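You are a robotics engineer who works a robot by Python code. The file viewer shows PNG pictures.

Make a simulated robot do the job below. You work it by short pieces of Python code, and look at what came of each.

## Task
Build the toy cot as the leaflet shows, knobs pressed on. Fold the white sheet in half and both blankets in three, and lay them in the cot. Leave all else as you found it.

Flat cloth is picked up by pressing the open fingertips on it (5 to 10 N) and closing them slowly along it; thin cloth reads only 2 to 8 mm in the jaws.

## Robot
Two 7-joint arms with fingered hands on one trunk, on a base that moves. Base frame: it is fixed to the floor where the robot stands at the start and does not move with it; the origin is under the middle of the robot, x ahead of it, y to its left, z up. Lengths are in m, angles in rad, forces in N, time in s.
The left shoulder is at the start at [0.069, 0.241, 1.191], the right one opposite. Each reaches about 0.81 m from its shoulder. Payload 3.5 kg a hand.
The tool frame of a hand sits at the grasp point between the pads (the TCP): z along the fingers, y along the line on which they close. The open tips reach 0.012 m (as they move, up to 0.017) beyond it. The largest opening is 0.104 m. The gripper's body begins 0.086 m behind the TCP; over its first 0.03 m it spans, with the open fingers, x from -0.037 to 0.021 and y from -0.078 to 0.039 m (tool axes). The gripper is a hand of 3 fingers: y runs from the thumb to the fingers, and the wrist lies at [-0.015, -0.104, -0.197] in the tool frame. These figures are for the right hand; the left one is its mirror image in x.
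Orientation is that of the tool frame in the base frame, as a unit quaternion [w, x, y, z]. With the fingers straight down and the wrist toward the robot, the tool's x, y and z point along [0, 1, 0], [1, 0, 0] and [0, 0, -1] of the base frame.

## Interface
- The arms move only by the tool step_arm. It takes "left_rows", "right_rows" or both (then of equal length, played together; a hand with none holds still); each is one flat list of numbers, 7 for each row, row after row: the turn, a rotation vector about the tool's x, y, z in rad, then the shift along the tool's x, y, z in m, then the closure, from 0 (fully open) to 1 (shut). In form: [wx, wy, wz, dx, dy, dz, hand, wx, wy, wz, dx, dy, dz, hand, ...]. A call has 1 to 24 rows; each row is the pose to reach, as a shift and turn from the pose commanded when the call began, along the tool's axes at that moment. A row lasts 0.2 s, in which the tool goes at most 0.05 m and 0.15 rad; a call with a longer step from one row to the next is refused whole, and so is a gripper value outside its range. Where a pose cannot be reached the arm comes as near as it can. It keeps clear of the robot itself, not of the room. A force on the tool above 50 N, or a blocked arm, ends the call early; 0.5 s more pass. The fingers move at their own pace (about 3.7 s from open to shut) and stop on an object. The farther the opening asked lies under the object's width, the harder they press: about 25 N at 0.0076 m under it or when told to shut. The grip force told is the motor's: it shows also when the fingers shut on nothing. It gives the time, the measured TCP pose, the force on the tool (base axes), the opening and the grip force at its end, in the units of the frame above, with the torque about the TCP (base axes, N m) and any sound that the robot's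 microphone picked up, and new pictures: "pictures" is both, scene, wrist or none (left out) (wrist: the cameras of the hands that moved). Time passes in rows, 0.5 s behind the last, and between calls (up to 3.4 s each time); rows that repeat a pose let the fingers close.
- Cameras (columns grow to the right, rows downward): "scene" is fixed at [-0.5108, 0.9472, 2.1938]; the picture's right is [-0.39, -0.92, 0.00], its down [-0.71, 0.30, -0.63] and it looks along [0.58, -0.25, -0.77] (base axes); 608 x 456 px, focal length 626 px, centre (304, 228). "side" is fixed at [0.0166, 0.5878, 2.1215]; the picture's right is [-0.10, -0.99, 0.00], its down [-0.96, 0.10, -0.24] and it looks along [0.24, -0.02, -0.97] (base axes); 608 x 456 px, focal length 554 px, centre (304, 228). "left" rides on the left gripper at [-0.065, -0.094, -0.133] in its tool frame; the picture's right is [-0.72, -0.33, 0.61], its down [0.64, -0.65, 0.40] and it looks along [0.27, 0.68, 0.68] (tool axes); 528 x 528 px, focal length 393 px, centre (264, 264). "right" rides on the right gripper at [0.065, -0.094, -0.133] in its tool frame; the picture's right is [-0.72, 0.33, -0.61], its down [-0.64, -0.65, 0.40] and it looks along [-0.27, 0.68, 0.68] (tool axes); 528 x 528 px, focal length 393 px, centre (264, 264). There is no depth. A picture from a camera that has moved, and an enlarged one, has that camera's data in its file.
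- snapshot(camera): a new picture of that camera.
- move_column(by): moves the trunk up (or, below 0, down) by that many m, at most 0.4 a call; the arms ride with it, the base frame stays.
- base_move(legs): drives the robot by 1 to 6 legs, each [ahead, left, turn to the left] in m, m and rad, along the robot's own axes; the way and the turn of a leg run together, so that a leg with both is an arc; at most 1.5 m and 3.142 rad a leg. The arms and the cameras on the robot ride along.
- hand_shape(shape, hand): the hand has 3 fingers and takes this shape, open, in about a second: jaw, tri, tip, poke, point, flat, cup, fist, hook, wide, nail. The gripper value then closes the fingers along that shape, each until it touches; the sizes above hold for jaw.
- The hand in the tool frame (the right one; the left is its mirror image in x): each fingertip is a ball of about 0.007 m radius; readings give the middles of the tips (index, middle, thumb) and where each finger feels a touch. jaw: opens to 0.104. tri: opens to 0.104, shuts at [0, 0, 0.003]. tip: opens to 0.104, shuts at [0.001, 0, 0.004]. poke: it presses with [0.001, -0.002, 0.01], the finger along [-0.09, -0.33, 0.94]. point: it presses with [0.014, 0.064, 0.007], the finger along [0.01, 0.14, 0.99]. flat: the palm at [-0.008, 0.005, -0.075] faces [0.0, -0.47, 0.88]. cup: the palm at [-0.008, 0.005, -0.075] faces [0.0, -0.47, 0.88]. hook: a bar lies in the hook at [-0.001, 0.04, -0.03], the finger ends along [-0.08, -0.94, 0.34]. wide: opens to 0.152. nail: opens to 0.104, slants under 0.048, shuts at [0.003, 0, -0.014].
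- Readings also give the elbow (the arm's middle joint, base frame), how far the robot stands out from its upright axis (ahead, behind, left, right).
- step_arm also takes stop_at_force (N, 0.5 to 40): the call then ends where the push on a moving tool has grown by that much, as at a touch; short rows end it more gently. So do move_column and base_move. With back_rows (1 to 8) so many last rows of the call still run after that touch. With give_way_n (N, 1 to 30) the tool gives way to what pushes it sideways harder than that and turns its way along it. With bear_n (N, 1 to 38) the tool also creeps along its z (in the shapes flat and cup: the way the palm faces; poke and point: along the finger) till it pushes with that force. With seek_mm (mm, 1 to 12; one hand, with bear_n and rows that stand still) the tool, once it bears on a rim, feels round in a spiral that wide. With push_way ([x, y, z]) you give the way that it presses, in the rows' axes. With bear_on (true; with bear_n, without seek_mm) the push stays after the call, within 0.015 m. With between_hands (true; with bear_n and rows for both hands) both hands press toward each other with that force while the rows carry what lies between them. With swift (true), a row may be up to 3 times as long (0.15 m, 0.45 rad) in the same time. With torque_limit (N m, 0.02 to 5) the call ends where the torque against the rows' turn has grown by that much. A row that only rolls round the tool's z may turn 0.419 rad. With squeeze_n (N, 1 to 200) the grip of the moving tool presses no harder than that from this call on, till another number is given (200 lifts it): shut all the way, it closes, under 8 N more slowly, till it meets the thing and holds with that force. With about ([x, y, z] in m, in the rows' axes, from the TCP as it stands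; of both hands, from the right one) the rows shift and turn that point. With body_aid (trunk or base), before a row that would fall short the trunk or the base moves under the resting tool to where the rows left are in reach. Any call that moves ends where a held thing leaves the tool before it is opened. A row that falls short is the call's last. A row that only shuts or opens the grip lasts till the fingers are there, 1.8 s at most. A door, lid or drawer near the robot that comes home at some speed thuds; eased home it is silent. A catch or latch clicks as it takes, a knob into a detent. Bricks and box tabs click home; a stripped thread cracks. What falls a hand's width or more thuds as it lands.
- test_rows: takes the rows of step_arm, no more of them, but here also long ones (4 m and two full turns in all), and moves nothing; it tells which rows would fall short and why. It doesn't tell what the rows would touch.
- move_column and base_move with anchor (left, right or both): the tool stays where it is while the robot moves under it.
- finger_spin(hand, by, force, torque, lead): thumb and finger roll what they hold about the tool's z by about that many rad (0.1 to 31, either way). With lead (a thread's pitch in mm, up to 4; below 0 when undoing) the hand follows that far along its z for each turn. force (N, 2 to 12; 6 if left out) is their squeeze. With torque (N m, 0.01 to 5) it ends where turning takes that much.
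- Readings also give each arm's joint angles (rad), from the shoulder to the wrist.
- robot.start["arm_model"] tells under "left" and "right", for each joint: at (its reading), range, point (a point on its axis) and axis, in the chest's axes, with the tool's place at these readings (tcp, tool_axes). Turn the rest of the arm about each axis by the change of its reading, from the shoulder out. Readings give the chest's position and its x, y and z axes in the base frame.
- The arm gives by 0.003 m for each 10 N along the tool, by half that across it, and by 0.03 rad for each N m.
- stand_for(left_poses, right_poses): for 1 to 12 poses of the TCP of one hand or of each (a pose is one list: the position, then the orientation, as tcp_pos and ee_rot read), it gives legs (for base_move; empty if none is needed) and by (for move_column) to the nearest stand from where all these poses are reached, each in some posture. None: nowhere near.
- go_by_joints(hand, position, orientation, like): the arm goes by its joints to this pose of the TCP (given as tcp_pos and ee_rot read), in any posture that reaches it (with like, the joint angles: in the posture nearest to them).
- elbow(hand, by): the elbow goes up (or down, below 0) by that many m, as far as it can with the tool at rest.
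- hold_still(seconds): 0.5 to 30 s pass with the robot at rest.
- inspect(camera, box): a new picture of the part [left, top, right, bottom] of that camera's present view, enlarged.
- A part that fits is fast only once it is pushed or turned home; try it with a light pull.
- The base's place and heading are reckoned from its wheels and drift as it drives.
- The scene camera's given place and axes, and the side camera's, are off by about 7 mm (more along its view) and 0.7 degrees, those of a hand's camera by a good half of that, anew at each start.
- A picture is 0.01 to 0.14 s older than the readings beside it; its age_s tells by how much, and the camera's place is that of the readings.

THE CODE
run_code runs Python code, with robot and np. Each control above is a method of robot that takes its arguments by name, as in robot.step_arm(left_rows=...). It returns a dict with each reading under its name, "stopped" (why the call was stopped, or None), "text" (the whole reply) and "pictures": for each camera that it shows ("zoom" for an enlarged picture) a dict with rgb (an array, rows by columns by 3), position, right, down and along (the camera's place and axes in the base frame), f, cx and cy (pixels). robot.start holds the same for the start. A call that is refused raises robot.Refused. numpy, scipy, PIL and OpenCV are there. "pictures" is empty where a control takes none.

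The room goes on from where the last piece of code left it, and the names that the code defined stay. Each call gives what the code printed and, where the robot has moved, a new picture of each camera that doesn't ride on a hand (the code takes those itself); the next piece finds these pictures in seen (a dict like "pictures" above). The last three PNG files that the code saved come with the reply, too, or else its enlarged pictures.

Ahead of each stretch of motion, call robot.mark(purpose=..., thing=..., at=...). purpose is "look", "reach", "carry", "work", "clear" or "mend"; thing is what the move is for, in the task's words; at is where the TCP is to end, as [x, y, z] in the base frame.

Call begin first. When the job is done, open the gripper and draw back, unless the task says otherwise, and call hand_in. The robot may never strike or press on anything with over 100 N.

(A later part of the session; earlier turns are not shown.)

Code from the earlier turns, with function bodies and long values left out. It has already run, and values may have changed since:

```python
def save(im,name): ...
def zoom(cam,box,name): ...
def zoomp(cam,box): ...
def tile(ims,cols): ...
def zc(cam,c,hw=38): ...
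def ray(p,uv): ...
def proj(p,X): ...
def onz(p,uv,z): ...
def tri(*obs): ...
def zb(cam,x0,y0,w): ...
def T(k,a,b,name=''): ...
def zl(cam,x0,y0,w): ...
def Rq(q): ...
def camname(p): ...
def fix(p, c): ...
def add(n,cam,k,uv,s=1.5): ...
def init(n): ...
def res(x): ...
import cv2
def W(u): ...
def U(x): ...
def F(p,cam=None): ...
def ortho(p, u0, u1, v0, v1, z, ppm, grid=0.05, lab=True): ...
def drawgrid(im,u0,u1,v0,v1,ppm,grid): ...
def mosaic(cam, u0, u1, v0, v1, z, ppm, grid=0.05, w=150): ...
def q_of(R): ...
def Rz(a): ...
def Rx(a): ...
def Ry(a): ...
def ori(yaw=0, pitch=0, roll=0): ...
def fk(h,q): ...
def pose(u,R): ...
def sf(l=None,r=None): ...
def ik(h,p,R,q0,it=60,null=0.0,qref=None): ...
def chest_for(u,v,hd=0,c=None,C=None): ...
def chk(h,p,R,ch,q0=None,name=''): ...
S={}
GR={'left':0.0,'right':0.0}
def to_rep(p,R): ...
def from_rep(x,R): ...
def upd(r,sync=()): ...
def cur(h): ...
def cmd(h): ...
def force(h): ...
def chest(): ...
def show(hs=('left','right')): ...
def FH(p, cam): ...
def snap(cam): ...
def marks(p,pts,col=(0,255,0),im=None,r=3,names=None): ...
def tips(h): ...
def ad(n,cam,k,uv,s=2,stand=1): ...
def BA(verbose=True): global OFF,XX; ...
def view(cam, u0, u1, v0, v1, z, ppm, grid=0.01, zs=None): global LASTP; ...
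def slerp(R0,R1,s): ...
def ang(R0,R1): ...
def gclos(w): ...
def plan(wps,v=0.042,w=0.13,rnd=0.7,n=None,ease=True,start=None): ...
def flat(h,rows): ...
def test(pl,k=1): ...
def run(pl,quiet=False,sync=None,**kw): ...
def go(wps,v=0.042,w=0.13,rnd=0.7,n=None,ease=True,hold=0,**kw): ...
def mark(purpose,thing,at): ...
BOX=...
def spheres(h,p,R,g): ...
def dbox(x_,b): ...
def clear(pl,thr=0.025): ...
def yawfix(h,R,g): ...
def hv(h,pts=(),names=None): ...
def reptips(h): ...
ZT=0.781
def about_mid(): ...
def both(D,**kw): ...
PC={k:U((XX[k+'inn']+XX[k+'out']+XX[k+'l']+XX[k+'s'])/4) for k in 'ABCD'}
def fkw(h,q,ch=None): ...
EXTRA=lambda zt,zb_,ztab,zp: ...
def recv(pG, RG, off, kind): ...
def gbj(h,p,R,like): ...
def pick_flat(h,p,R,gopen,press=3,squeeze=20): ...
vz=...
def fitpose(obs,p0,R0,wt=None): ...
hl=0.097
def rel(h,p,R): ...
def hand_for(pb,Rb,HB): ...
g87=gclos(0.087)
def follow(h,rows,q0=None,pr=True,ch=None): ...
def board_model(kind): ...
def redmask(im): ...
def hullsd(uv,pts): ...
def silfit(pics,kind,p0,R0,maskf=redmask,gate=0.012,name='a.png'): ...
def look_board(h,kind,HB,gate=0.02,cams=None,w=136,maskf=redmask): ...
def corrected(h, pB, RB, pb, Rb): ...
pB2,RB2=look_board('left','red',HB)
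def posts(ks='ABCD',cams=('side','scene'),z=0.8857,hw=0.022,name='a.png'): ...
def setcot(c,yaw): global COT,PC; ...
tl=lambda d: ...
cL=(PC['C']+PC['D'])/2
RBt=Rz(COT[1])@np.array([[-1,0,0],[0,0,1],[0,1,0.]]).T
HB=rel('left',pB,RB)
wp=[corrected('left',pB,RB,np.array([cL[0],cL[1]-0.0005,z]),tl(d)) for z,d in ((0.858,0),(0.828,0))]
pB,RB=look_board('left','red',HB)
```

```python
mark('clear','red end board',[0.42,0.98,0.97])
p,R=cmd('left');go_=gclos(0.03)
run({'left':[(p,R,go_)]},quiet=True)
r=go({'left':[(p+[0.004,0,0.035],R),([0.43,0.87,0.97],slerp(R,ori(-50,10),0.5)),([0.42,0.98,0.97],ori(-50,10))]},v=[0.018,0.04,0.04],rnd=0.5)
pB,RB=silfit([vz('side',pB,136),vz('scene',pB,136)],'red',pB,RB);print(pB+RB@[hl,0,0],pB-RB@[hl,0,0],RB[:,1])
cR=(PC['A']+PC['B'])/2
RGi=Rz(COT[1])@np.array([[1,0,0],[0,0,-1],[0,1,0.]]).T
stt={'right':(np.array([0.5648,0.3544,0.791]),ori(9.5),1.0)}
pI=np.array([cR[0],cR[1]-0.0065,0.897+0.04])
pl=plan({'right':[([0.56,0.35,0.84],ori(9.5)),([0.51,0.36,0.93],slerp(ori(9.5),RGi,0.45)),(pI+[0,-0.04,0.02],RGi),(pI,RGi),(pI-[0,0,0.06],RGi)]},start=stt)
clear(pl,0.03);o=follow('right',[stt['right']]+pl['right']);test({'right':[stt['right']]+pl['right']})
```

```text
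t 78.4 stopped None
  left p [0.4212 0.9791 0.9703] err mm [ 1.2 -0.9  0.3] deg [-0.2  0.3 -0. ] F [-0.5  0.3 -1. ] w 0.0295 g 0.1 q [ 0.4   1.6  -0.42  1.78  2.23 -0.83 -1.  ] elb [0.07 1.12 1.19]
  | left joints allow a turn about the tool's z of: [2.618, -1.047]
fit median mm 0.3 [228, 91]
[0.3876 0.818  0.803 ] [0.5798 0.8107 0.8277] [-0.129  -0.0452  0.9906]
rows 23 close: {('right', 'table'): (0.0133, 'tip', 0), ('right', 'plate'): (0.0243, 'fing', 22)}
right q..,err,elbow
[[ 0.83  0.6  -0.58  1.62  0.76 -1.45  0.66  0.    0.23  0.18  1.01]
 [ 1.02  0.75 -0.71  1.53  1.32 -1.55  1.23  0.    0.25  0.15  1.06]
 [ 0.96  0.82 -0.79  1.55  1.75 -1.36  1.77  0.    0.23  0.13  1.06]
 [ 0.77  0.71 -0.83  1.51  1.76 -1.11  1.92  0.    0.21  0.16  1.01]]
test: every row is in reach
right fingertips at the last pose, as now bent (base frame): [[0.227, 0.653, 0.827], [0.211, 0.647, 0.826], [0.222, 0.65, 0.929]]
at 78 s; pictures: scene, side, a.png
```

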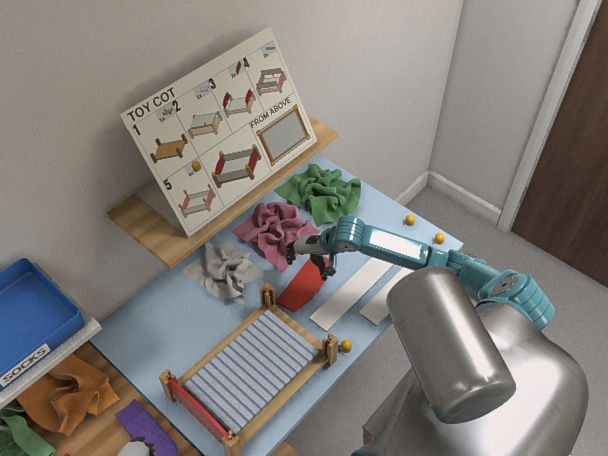

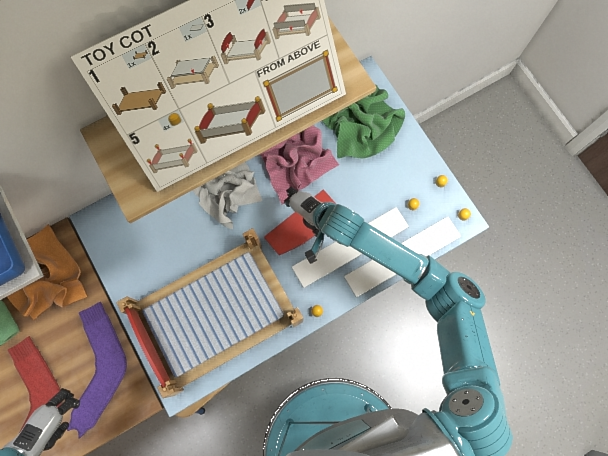

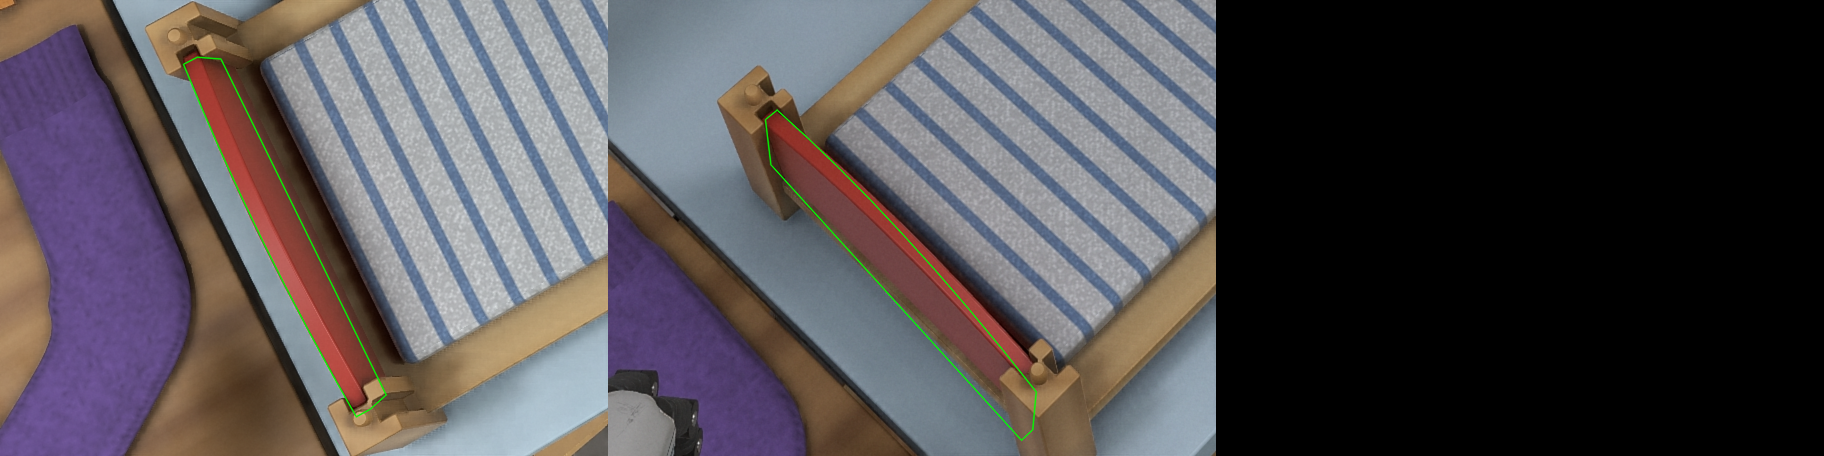

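```python
def pick_flat(h,p,R,gopen,press=13,squeeze=14,via=()):
    go({h:[(w_,R,gopen) for w_ in via]+[([p[0],p[1],0.794],R,gopen)]},v=0.025,quiet=True)
    pp,RR=cmd(h)
    r=run({h:[(pp,RR,gopen)]*3+[(pp,RR,1.0)]*2},bear_n=press,squeeze_n=squeeze)
    print(np.round(tips(h),4));return r
upd(S,('left','right'))
mark('reach','red end board',[0.5648,0.3544,0.791])
r=pick_flat('right',np.array([0.5648,0.3544])-0.0015*np.array([0.986,0.165]),ori(9.5),g87)
save(tile([hv('right'),view('right',0.50,0.64,0.30,0.47,0.7885,3700,0.01)],2),'a.png')
```

```text
t 83.0 stopped None
  right p [0.5647 0.3553 0.7963] err mm [0. 0. 0.] deg [0. 0. 0.] F [-0.2  0.8 13.9] w 0.0575 g 4.9 q [ 0.69  0.51 -0.61  1.51  0.49 -1.12  0.37] elb [0.21 0.2  0.97]
  | left_mean force: [-0.53, -0.39, -1.08]
  | right_mean force: [0.59, 0.61, 11.48]
  | right_touch: [[0.0056, 0.0169, 0.0076], [-0.0114, 0.0168, 0.0076], [-0.0025, -0.0543, 0.0081]]
  | right joints allow a turn about the tool's z of: [1.92, -1.396]
[[0.5829 0.364  0.7919]
 [0.5868 0.3489 0.7921]
 [0.5113 0.3453 0.7945]]
at 83 s; pictures: scene, side, a.png
```

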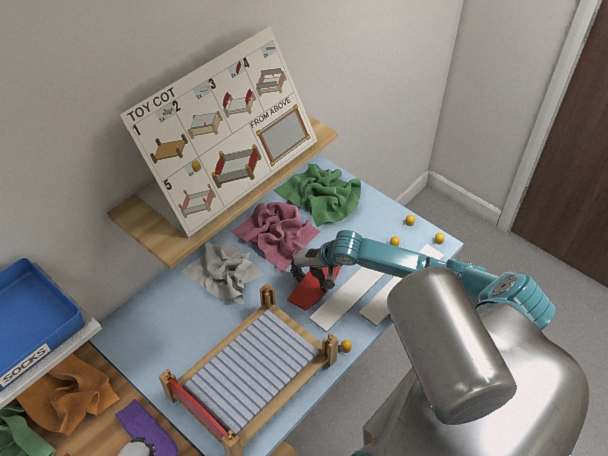

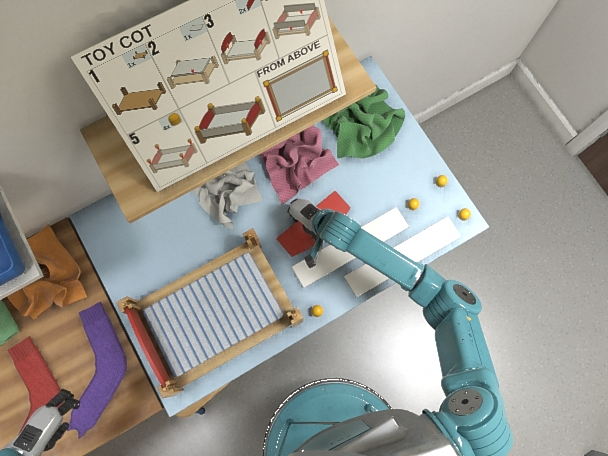

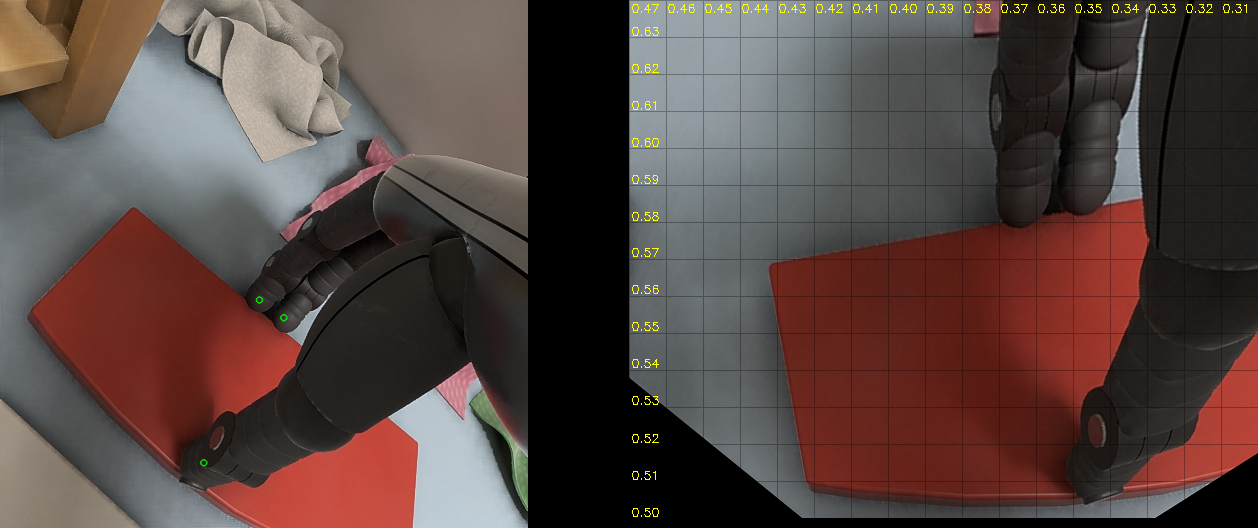

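```python
mark('mend','red end board',[0.545,0.333,0.791])
p,R=cmd('right')
r=go({'right':[(p+[0,0,0.012],R,gclos(0.06)),(p+[-0.012,-0.015,0.026],R,gclos(0.092))]},n=6,quiet=True);upd(S,('right',));show(('right',))
save(tile([view(c,0.47,0.64,0.21,0.47,0.7885,2600,0.01) for c in ('side','scene','right')],2),'a.png')
```

```text
t 84.5 stopped None
  right p [0.551  0.3399 0.8143] err mm [0. 0. 0.] deg [0. 0. 0.] F [-0.   0.1 -0.3] w 0.0925 g 0.1 q [ 0.66  0.58 -0.58  1.63  0.52 -1.17  0.38] elb [0.2  0.19 0.98]
  | right joints allow a turn about the tool's z of: [2.269, -1.571]
t 84.5 stopped None
  right p [0.551  0.3399 0.8143] err mm [0. 0. 0.] deg [0. 0. 0.] F [-0.   0.1 -0.3] w 0.0925 g 0.1 q [ 0.66  0.58 -0.58  1.63  0.52 -1.17  0.38] elb [0.2  0.19 0.98]
  | right joints allow a turn about the tool's z of: [2.269, -1.571]
at 85 s; pictures: scene, side, a.png
```

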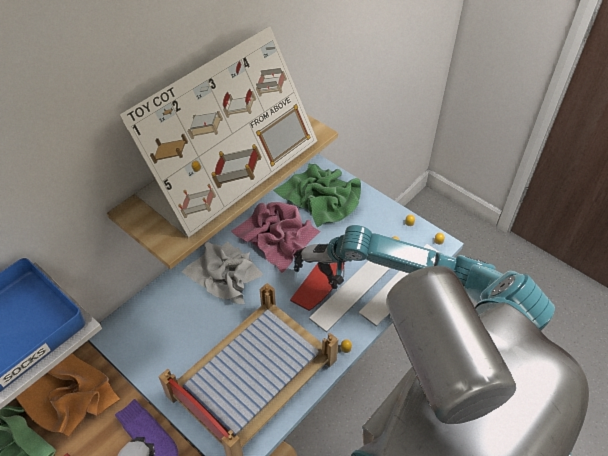

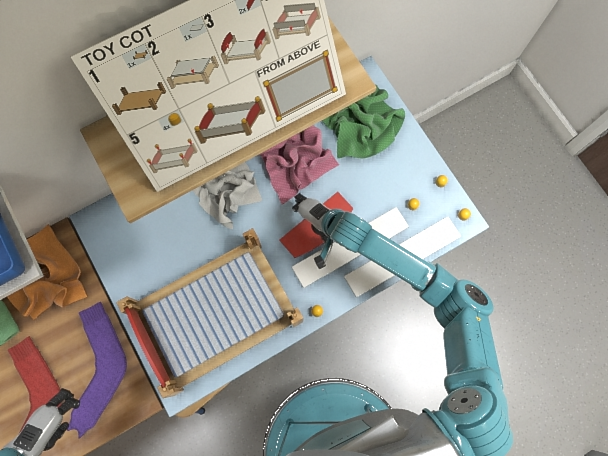

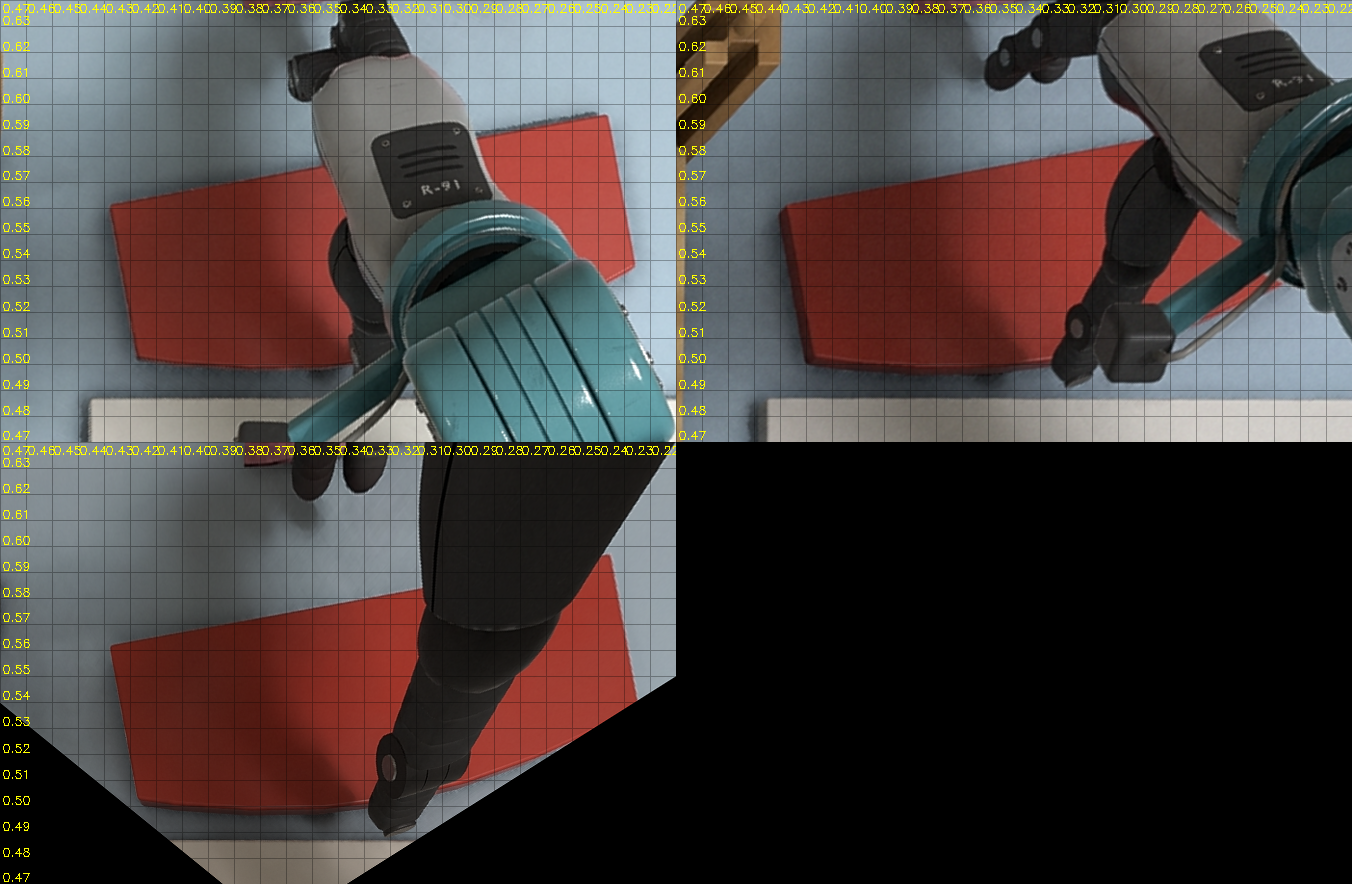

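```python
n_=np.array([np.cos(np.radians(10.2)),np.sin(np.radians(10.2)),0]);mid=np.array([0.5788,0.3318,0]);apex=mid-0.0775*n_
R=ori(10.2);thumb=R@np.array(S['right_fingertips'][2]);print(S['right_fingertips'])
p=apex-0.0066*n_-thumb;p[2]=0.803;print(p)
gg=GR['right']
r=go({'right':[(p,R),(np.r_[p[:2],0.796]+0.001*n_,R),(np.r_[p[:2],0.7935]+0.003*n_,R),(np.r_[p[:2],0.793]+0.008*n_,R)]},v=[0.008,0.004,0.003,0.003],rnd=0.3)
print(tips('right'))
pp,RR=cmd('right')
r=run({'right':[(pp,RR,gg)]*4},bear_n=12);print(tips('right'))
save(tile([hv('right'),view('right',0.47,0.61,0.28,0.44,0.7885,3700,0.01)],2),'a.png')
```

```text
[[0.0054, 0.0517, 0.0039], [-0.0114, 0.0528, 0.004], [-0.0006, -0.0603, 0.0007]]
[0.5553 0.3282 0.803 ]
t 86.8 stopped None
  right p [0.5621 0.329  0.7963] err mm [-1.  -0.6  3.3] deg [ 0.1  0.5 -0.2] F [-2.7 -0.5  6.9] w 0.0932 g 0.0 q [ 0.68  0.56 -0.58  1.52  0.55 -1.1   0.32] elb [0.21 0.19 0.98]
  | right_touch: [-, -, [-0.0001, -0.056, 0.0076]]
  | right joints allow a turn about the tool's z of: [2.094, -1.396]
[[0.6121 0.3434 0.792 ]
 [0.6161 0.327  0.7919]
 [0.5076 0.3189 0.7942]]
t 87.9 stopped None
  right p [0.5628 0.329  0.7959] err mm [0. 0. 0.] deg [0. 0. 0.] F [-3.  -0.4 10.6] w 0.0912 g 0.1 q [ 0.68  0.56 -0.58  1.51  0.55 -1.1   0.32] elb [0.21 0.19 0.98]
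  | left_mean force: [-0.49, -0.25, -0.92]
  | right_mean force: [-2.1, -1.35, 10.3]
  | right_touch: [-, -, [0.0, -0.0533, 0.0083]]
  | right joints allow a turn about the tool's z of: [2.094, -1.396]
[[0.6127 0.3434 0.7915]
 [0.6167 0.327  0.7914]
 [0.5087 0.3202 0.7934]]
at 88 s; pictures: scene, side, a.png
```

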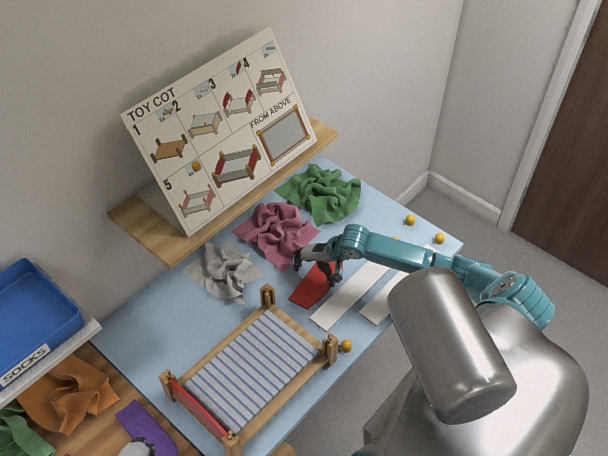

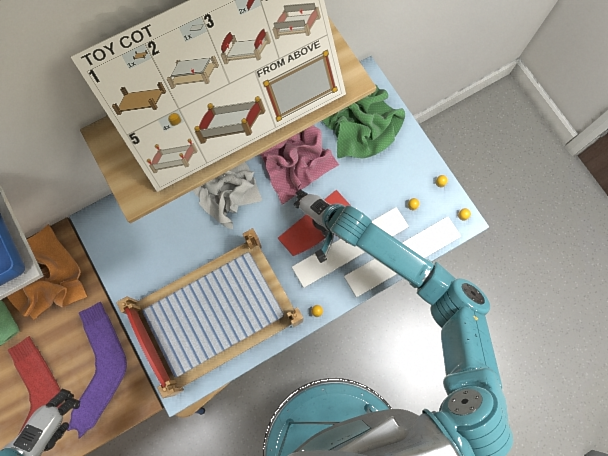

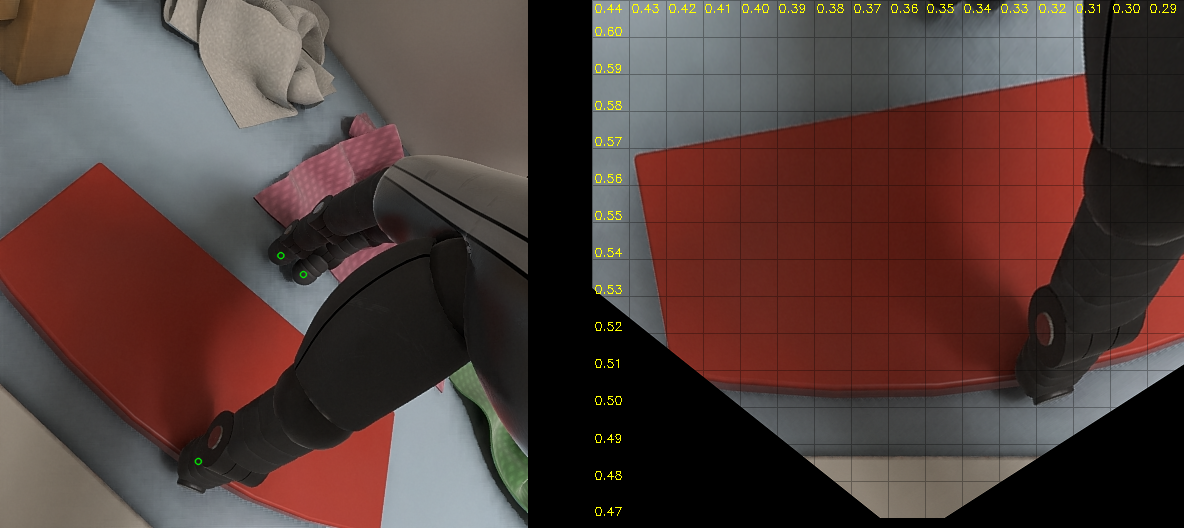

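```python
p,R=cmd('right')
r=go({'right':[(p+[0,0,0.010],ori(10.2)),(p+[0,0,0.011]-0.0095*n_,),(p+[0,0,0.002]-0.0105*n_,)]},v=0.005,rnd=0.3,quiet=True);upd(S,('right',));show(('right',));print(tips('right'),S['right_fingertips'])
save(tile([hv('right'),view('right',0.47,0.61,0.28,0.44,0.7885,3700,0.01)],2),'a.png')
```

```text
t 89.8 stopped None
  right p [0.5528 0.3268 0.792 ] err mm [0. 0. 0.] deg [0. 0. 0.] F [-0.1  0.2  0.1] w 0.0904 g 0.1 q [ 0.63  0.59 -0.57  1.57  0.53 -1.08  0.34] elb [0.19 0.18 0.97]
  | right joints allow a turn about the tool's z of: [2.269, -1.571]
[[0.6028 0.3411 0.7886]
 [0.6068 0.3248 0.7886]
 [0.5003 0.3175 0.7889]] [[0.0054, 0.0517, 0.0039], [-0.0114, 0.0528, 0.004], [0.0, -0.0533, 0.0026]]
at 90 s; pictures: scene, side, a.png
```

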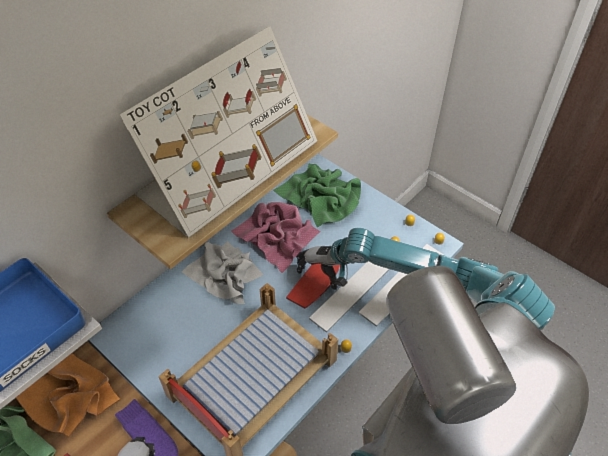

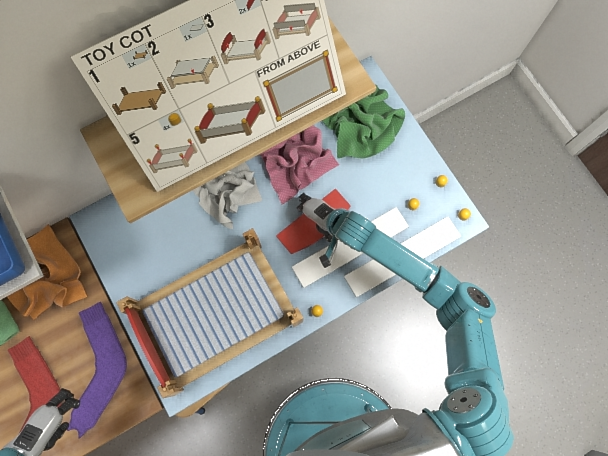

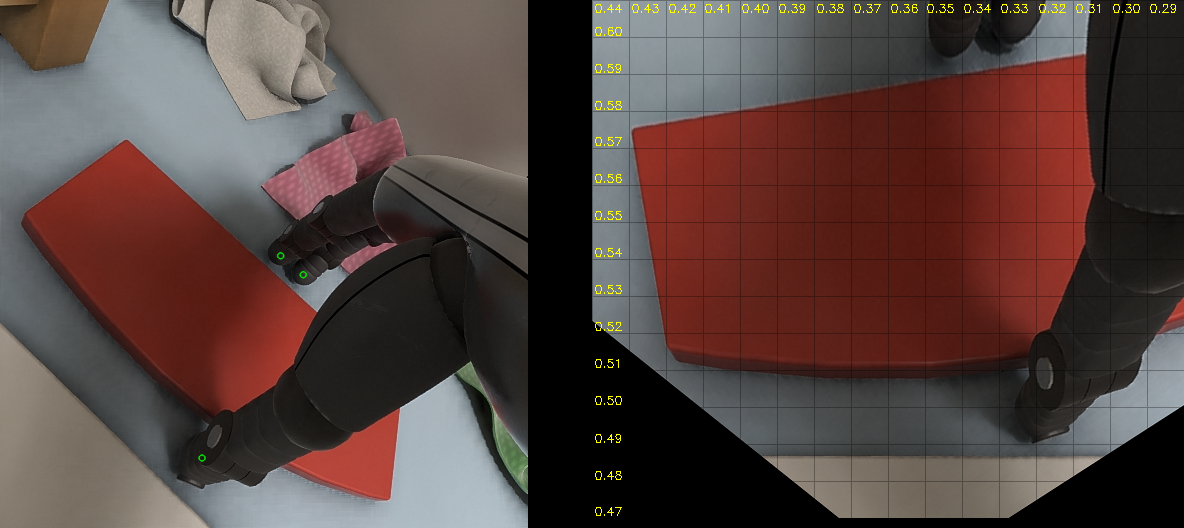

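```python
pp,RR=cmd('right')
r=run({'right':[(pp,RR,gg)]*4},bear_n=12);print(tips('right'))
pp,RR=cmd('right')
r=run({'right':[(pp,RR,1.0)]*2},bear_n=12,squeeze_n=14);print(tips('right'),S['right_fingertips'])
save(tile([hv('right'),view('right',0.47,0.61,0.28,0.44,0.7885,3700,0.01)],2),'a.png')
```

```text
t 91.0 stopped None
  right p [0.5547 0.3274 0.7901] err mm [0. 0. 0.] deg [0. 0. 0.] F [-2.1 -1.6 11.9] w 0.0923 g 0.1 q [ 0.62  0.58 -0.57  1.56  0.52 -1.06  0.34] elb [0.19 0.18 0.97]
  | left_mean force: [-0.36, -0.36, -0.93]
  | right_mean force: [-0.44, -1.33, 9.03]
  | right_touch: [-, [-0.0095, 0.0542, 0.0121], [-0.0006, -0.056, 0.0084]]
  | right joints allow a turn about the tool's z of: [2.094, -1.396]
[[0.6048 0.3418 0.7874]
 [0.6079 0.3258 0.7866]
 [0.5001 0.3177 0.7858]]
t 93.0 stopped None
  right p [0.554  0.3282 0.7908] err mm [0. 0. 0.] deg [0. 0. 0.] F [-2.1  0.3 12.1] w 0.0734 g 13.8 q [ 0.63  0.58 -0.57  1.56  0.53 -1.07  0.34] elb [0.19 0.18 0.97]
  | left_mean force: [-0.3, -0.31, -0.81]
  | right_mean force: [-1.76, -0.6, 12.64]
  | right_touch: [[0.0073, 0.036, 0.0051], [-0.009, 0.0425, 0.0122], [0.0004, -0.0478, 0.0062]]
  | right joints allow a turn about the tool's z of: [2.094, -1.396]
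[[0.5917 0.3409 0.7863]
 [0.5987 0.325  0.7884]
 [0.5071 0.3191 0.7876]] [[0.0059, 0.0393, 0.005], [-0.011, 0.0434, 0.003], [-0.0008, -0.0478, 0.0027]]
at 93 s; pictures: scene, side, a.png
```

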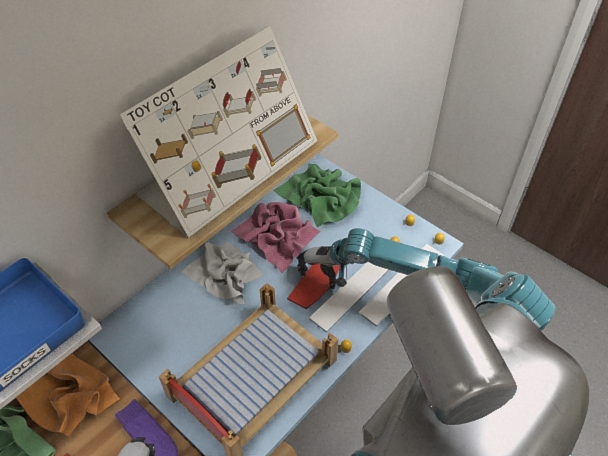

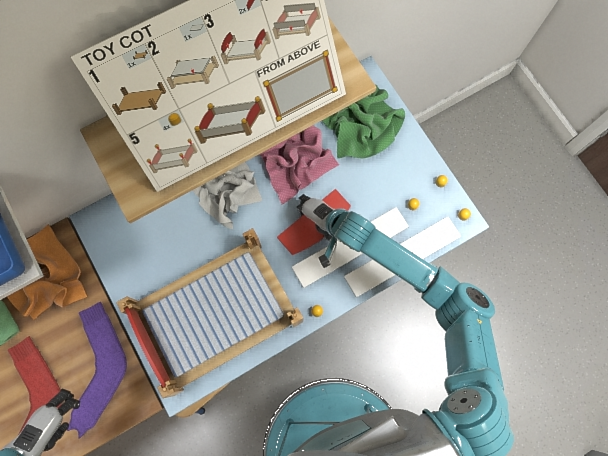

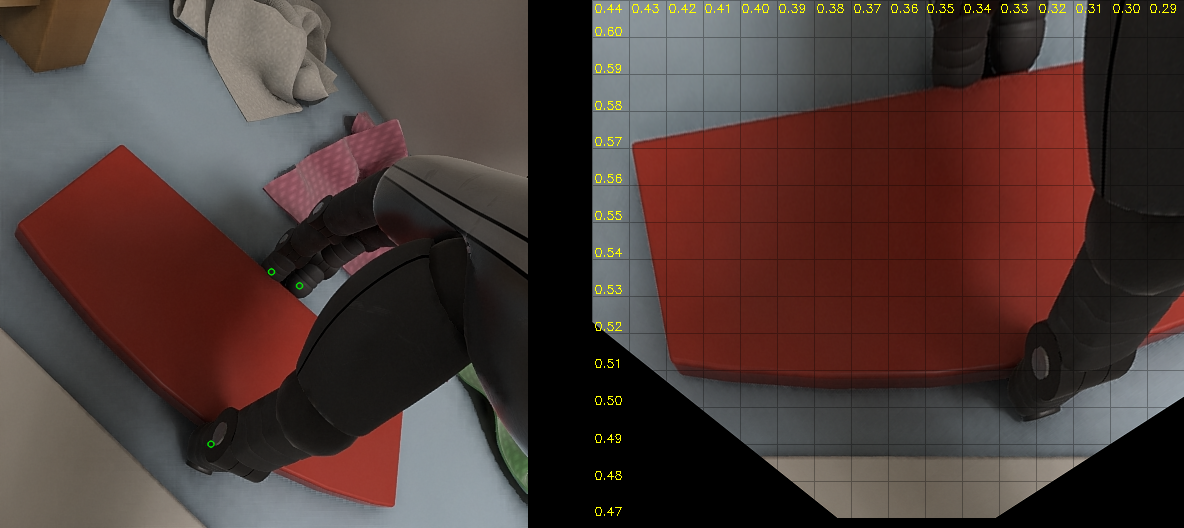

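```python
mark('carry','red end board',[0.476,0.483,0.875])
p,R=cmd('right')
r=go({'right':[(p+[0,0,0.008],),(p+[0,0,0.014],),(p+[-0.002,0.0,0.045],)]},v=[0.003,0.004,0.015],rnd=0.3,quiet=True);upd(S,('right',));show(('right',))
print(S['right_fingertips'])
HB=(np.array([0,0.0345,0.0065]),np.array([[-1,0,0],[0,-1,0],[0,0,1.]]).T)
pB,RB=look_board('right','red',HB);HB=rel('right',pB,RB);print(HB)
```

```text
t 95.1 stopped stopped in row 8 (right hand): the held thing left the tool; the commanded pose is now the measured one
  right p [0.5508 0.3276 0.8285] err mm [0. 0. 0.] deg [0. 0. 0.] F [-0.5  0.  -0.5] w 0.0402 g 0.2 q [ 0.66  0.62 -0.55  1.66  0.56 -1.18  0.36] elb [0.2  0.18 0.98]
  | right joints allow a turn about the tool's z of: [2.269, -1.745]
  | stopped in row 8 (right hand): the held thing left the tool; the commanded pose is now the measured one
t 95.1 stopped stopped in row 8 (right hand): the held thing left the tool; the commanded pose is now the measured one
  right p [0.5508 0.3276 0.8285] err mm [0. 0. 0.] deg [0. 0. 0.] F [-0.5  0.  -0.5] w 0.0402 g 0.2 q [ 0.66  0.62 -0.55  1.66  0.56 -1.18  0.36] elb [0.2  0.18 0.98]
  | right joints allow a turn about the tool's z of: [2.269, -1.745]
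  | stopped in row 8 (right hand): the held thing left the tool; the commanded pose is now the measured one
[[0.0055, 0.0187, 0.0029], [-0.0111, 0.033, 0.0024], [0.0007, -0.021, 0.0016]]
fit median mm 0.26 [267, 230, 303]
bottom ends [0.6149 0.2436 0.782 ] [0.5724 0.4329 0.7855] up [-0.973  -0.2195  0.0718]
(array([0.0031, 0.0436, 0.0452]), array([[-0.9988, -0.0466,  0.0165],
       [ 0.045 , -0.9956, -0.0824],
       [ 0.0203, -0.0816,  0.9965]]))
at 95 s; pictures: scene, side, a.png
```

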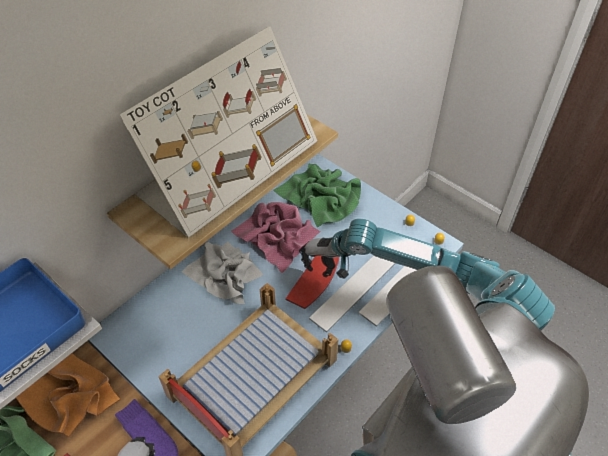

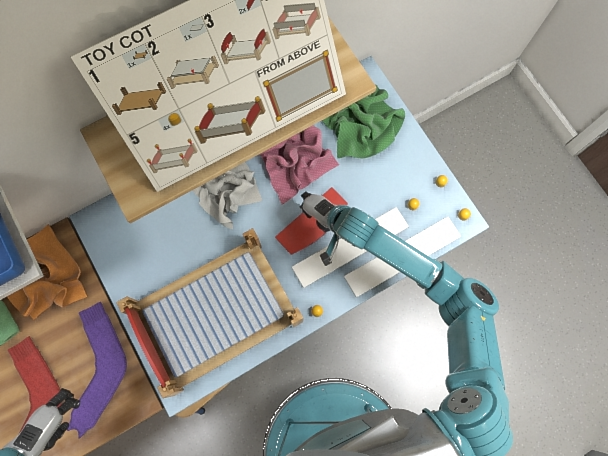

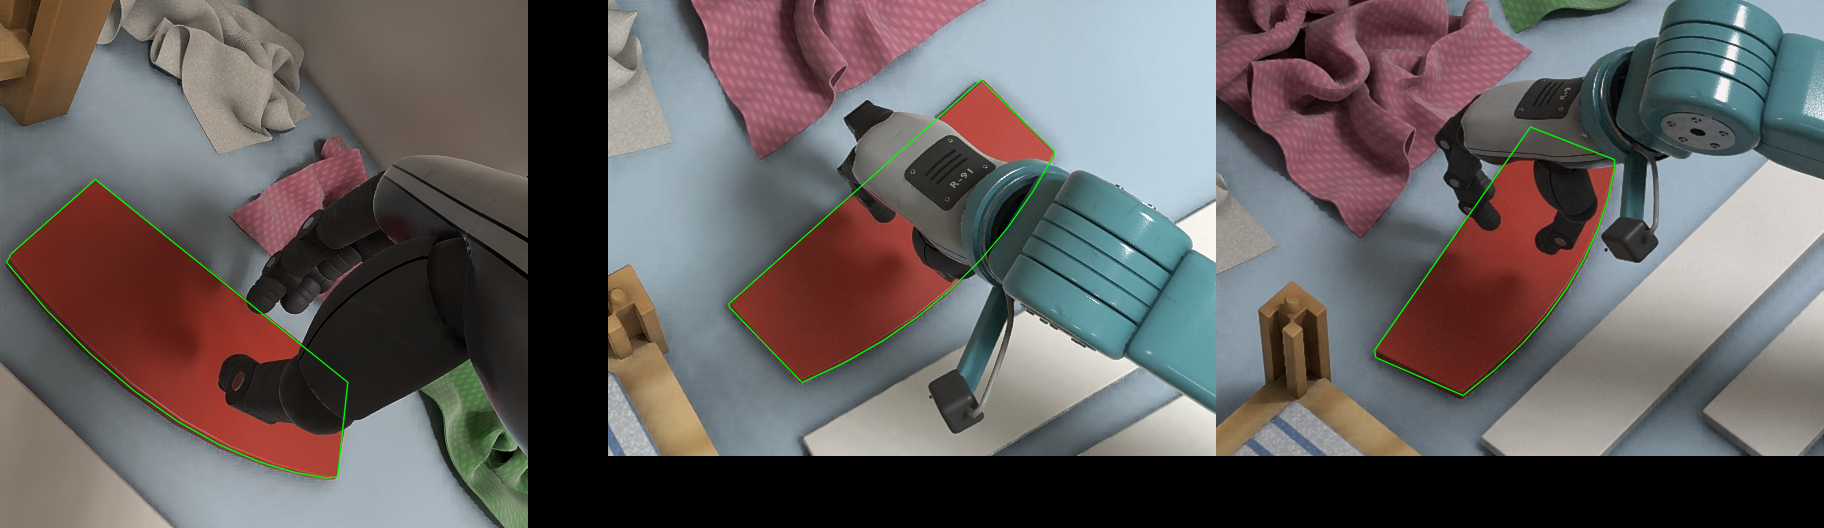

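```python
save(tile([view(c,0.48,0.64,0.21,0.46,0.7885,3000,0.01) for c in ('side','right')],2),'a.png')
```

```text
at 96 s; pictures: a.png
```

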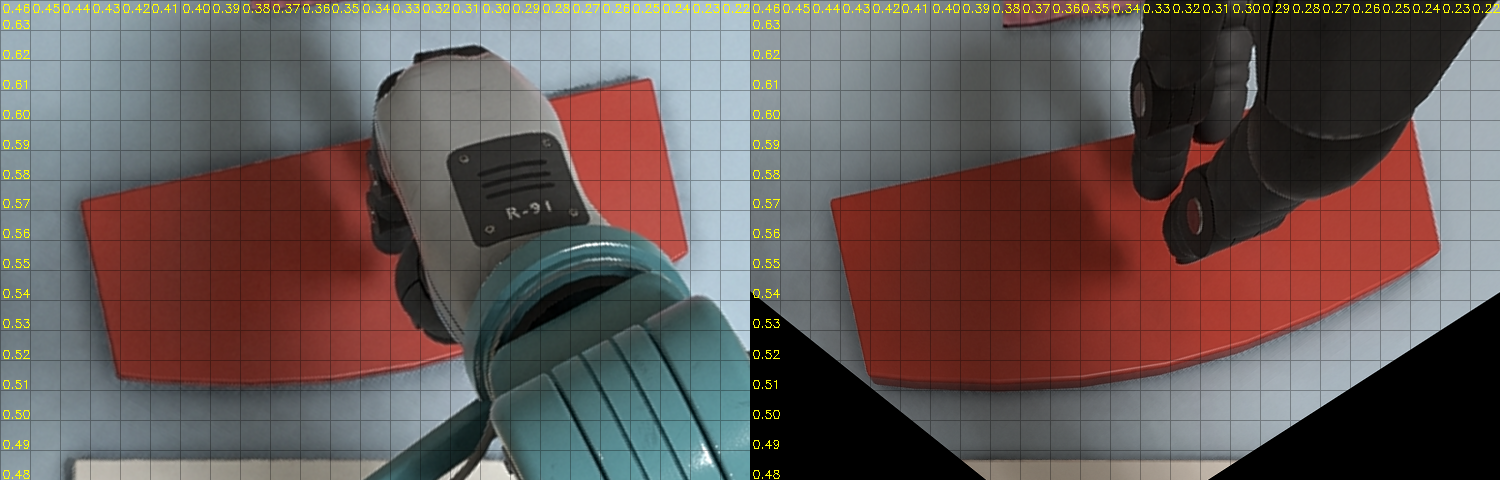

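```python
mark('mend','red end board',[0.5559,0.3298,0.791])
R=ori(12.2);gg=gclos(0.088)
r=go({'right':[([0.5559,0.3298,0.808],R,gg)]},n=8,quiet=True);print(S['right_fingertips'])
r=go({'right':[([0.5559,0.3298,0.7924],R,gg)]},v=0.01);print(tips('right'))
pp,RR=cmd('right')
r=run({'right':[(pp,RR,1.0)]*2},squeeze_n=5);print(tips('right'),S['right_fingertips'])
```

```text
[[0.0058, 0.0512, 0.0039], [-0.0106, 0.0516, 0.0039], [-0.0002, -0.0518, 0.0032]]
t 99.3 stopped None
  right p [0.5561 0.3298 0.7924] err mm [ 0.2 -0.   0. ] deg [-0.1  0.3 -0.1] F [-0.2 -0.1  0.9] w 0.0914 g 0.1 q [ 0.65  0.58 -0.58  1.54  0.57 -1.08  0.29] elb [0.2  0.19 0.98]
  | right_touch: [-, [-0.0065, 0.0523, 0.0129], -]
  | right joints allow a turn about the tool's z of: [2.094, -1.396]
[[0.6049 0.3462 0.7883]
 [0.6088 0.3302 0.7883]
 [0.5055 0.3187 0.7895]]
t 101.2 stopped None
  right p [0.5563 0.3297 0.7924] err mm [ 0.4 -0.1  0. ] deg [-0.1  0.3 -0.1] F [ 0.2 -0.1  0.3] w 0.0754 g 4.6 q [ 0.65  0.58 -0.58  1.54  0.57 -1.08  0.29] elb [0.2  0.19 0.98]
  | left_mean force: [-0.2, -0.23, -0.63]
  | right_mean force: [-0.16, -0.24, 0.73]
  | right_touch: [[0.0059, 0.0378, 0.0045], [-0.0108, 0.0374, 0.0043], [-0.0004, -0.0399, 0.0048]]
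  | right joints allow a turn about the tool's z of: [2.094, -1.396]
[[0.5976 0.345  0.7887]
 [0.6009 0.3277 0.7886]
 [0.5117 0.3205 0.7897]] [[0.0063, 0.0436, 0.0035], [-0.0113, 0.0432, 0.0037], [0.0004, -0.0455, 0.0029]]
at 101 s; pictures: scene, side
```

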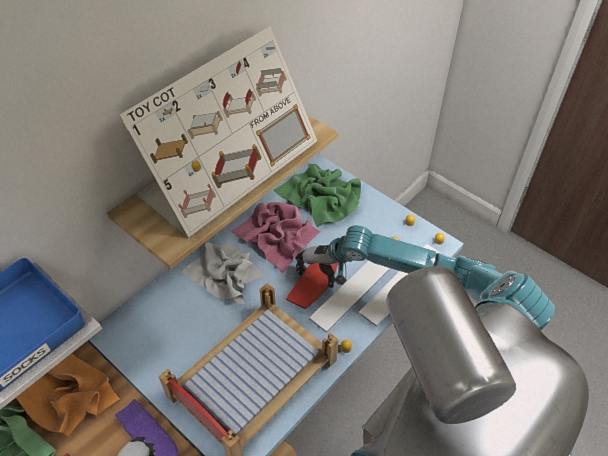

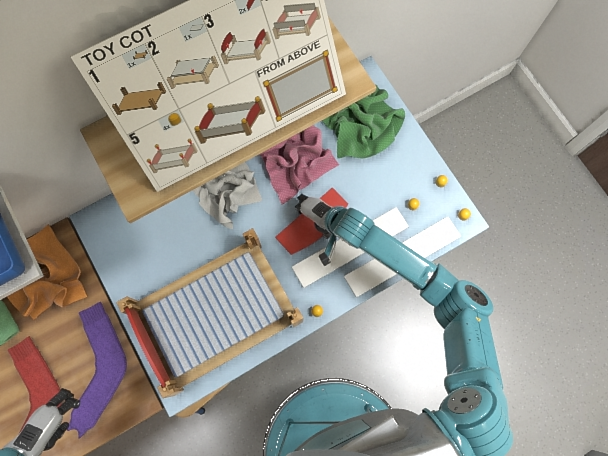

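```python
pp,RR=cmd('right')
r=run({'right':[(pp,RR,1.0)]*5},bear_n=20);print(tips('right'))
pp,RR=cmd('right')
r=run({'right':[(pp,RR,1.0)]*2},squeeze_n=13);print(tips('right'),S['right_fingertips'])
mark('carry','red end board',[0.476,0.483,0.875])
p,R=cmd('right')
r=go({'right':[(p+[0,0,0.012],),(p+[0,0,0.02],),(p+[-0.002,0.0,0.045],)]},v=[0.004,0.004,0.012],rnd=0.3,quiet=True);upd(S,('right',));show(('right',))
print(S['right_fingertips'])
HB=(np.array([0,0.036,0.0065]),np.array([[-1,0,0],[0,-1,0],[0,0,1.]]).T)
pB,RB=look_board('right','red',HB);HB=rel('right',pB,RB);print(HB)
```

```text
t 102.4 stopped None
  right p [0.5581 0.3303 0.7906] err mm [0. 0. 0.] deg [0. 0. 0.] F [-2.4 -0.8 20. ] w 0.0713 g 4.9 q [ 0.65  0.57 -0.57  1.52  0.56 -1.05  0.28] elb [0.2  0.19 0.97]
  | left_mean force: [-0.11, -0.19, -0.69]
  | right_mean force: [-1.48, -1.66, 13.41]
  | right_touch: [[0.008, 0.0404, 0.0077], [-0.0104, 0.0403, 0.0081], [0.0026, -0.0489, 0.0064]]
  | right joints allow a turn about the tool's z of: [2.094, -1.396]
[[0.5976 0.3446 0.787 ]
 [0.6008 0.3282 0.7884]
 [0.5115 0.3201 0.7877]]
t 103.0 stopped None
  right p [0.5581 0.3302 0.7909] err mm [ 0.  -0.1  0.3] deg [ 0.2 -0.   0. ] F [-1.9 -1.  20.2] w 0.0728 g 13.3 q [ 0.65  0.57 -0.57  1.52  0.56 -1.05  0.28] elb [0.2  0.19 0.97]
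  | left_mean force: [-0.07, -0.16, -0.68]
  | right_mean force: [-2.04, -2.32, 20.36]
  | right_touch: [[0.008, 0.0419, 0.0089], [-0.0095, 0.0382, 0.0068], [0.002, -0.0476, 0.007]]
  | right joints allow a turn about the tool's z of: [2.094, -1.396]
[[0.5975 0.3445 0.787 ]
 [0.6008 0.3281 0.7887]
 [0.512  0.3199 0.7869]] [[0.0058, 0.0414, 0.0045], [-0.0109, 0.0413, 0.0027], [-0.0005, -0.0473, 0.0035]]
t 105.0 stopped stopped in row 9 (right hand): the held thing left the tool; the commanded pose is now the measured one
  right p [0.5548 0.33   0.8213] err mm [0. 0. 0.] deg [0. 0. 0.] F [-0.6  0.1 -0.3] w 0.0317 g 0.0 q [ 0.67  0.6  -0.56  1.61  0.58 -1.16  0.3 ] elb [0.2  0.18 0.98]
  | right joints allow a turn about the tool's z of: [2.269, -1.571]
  | stopped in row 9 (right hand): the held thing left the tool; the commanded pose is now the measured one
t 105.0 stopped stopped in row 9 (right hand): the held thing left the tool; the commanded pose is now the measured one
  right p [0.5548 0.33   0.8213] err mm [0. 0. 0.] deg [0. 0. 0.] F [-0.6  0.1 -0.3] w 0.0317 g 0.0 q [ 0.67  0.6  -0.56  1.61  0.58 -1.16  0.3 ] elb [0.2  0.18 0.98]
  | right joints allow a turn about the tool's z of: [2.269, -1.571]
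  | stopped in row 9 (right hand): the held thing left the tool; the commanded pose is now the measured one
[[0.0059, 0.0216, 0.0038], [-0.0113, 0.025, 0.0027], [-0.0006, -0.0191, 0.0028]]
fit median mm 0.27 [293, 232, 343]
bottom ends [0.6009 0.2406 0.7824] [0.5593 0.4301 0.7851] up [-0.9733 -0.2148  0.0803]
(array([-0.0001,  0.0259,  0.0376]), array([[-0.9999, -0.0061,  0.0134],
       [ 0.005 , -0.9967, -0.0804],
       [ 0.0138, -0.0803,  0.9967]]))
at 105 s; pictures: scene, side, a.png
```

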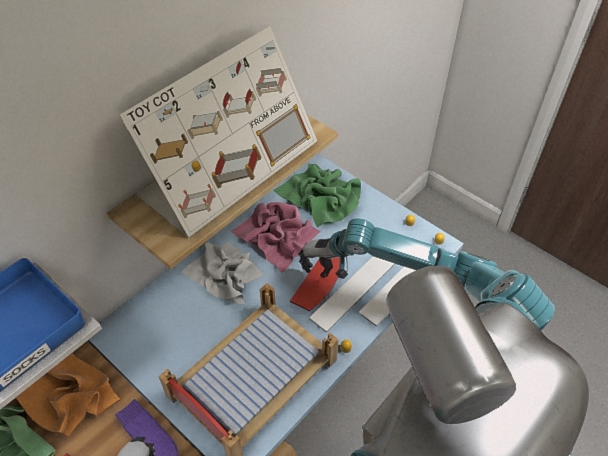

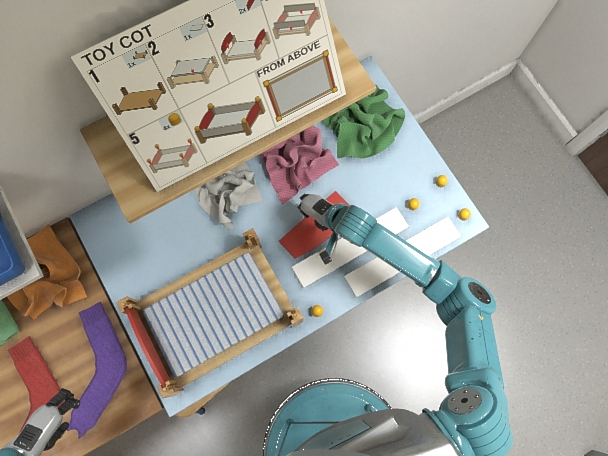

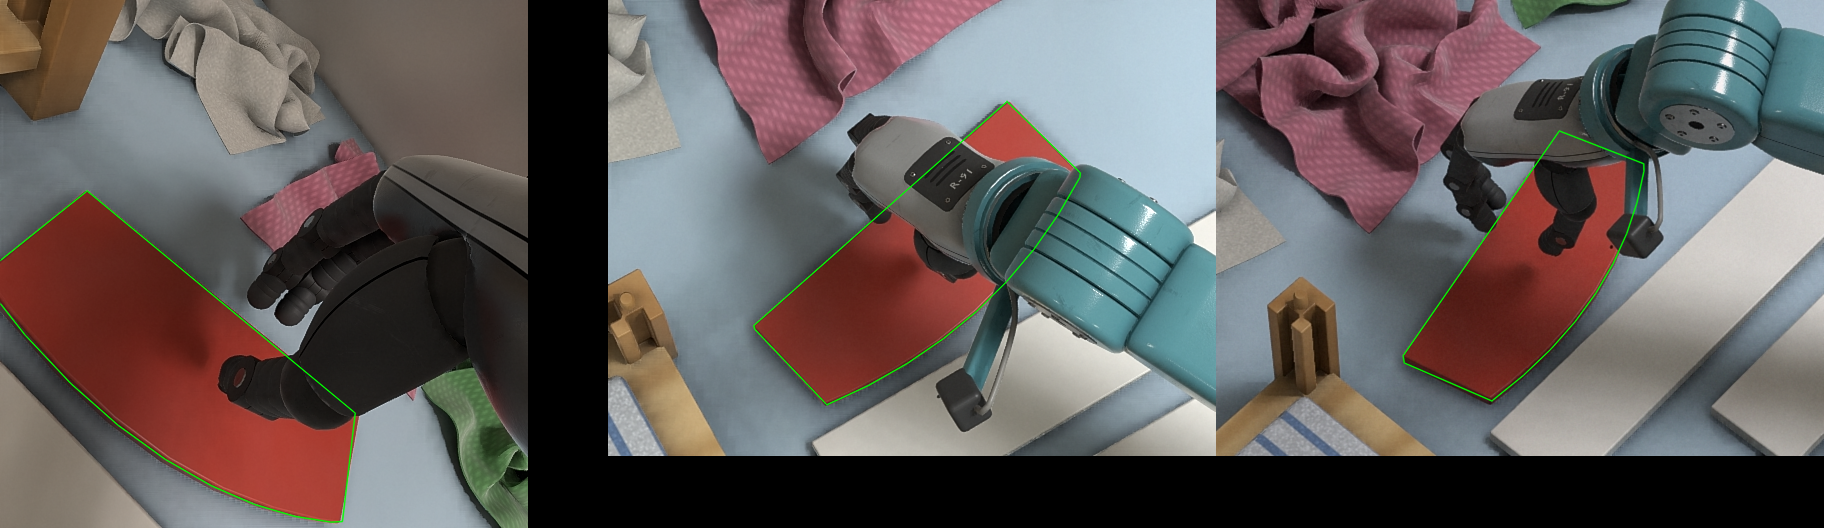

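```python
mark('mend','red end board',[0.543,0.327,0.791])
R=ori(12.4,0.8);gg=gclos(0.081)
n_=np.array([np.cos(np.radians(12.4)),np.sin(np.radians(12.4)),0]);mid=np.array([0.580,0.3354,0]);p=mid-0.0375*n_
r=go({'right':[([p[0],p[1],0.806],R,gg)]},n=8,hold=1);print(S['right_fingertips'],tips('right'))
save(tile([view(c,0.47,0.63,0.21,0.46,0.7885,3000,0.01) for c in ('side','right')],2),'a.png')
```

```text
t 107.1 stopped None
  right p [0.5435 0.3269 0.8064] err mm [ 0.1 -0.4  0.4] deg [-0.2  0.  -0.3] F [0.3 0.2 0.6] w 0.0818 g 0.0 q [ 0.61  0.62 -0.55  1.64  0.56 -1.11  0.32] elb [0.19 0.17 0.98]
  | right joints allow a turn about the tool's z of: [2.443, -1.571]
[[0.005, 0.047, 0.0039], [-0.011, 0.0467, 0.0035], [-0.0001, -0.0484, 0.0025]] [[0.5885 0.3417 0.8031]
 [0.5915 0.326  0.8036]
 [0.4962 0.3167 0.8033]]
at 107 s; pictures: scene, side, a.png
```

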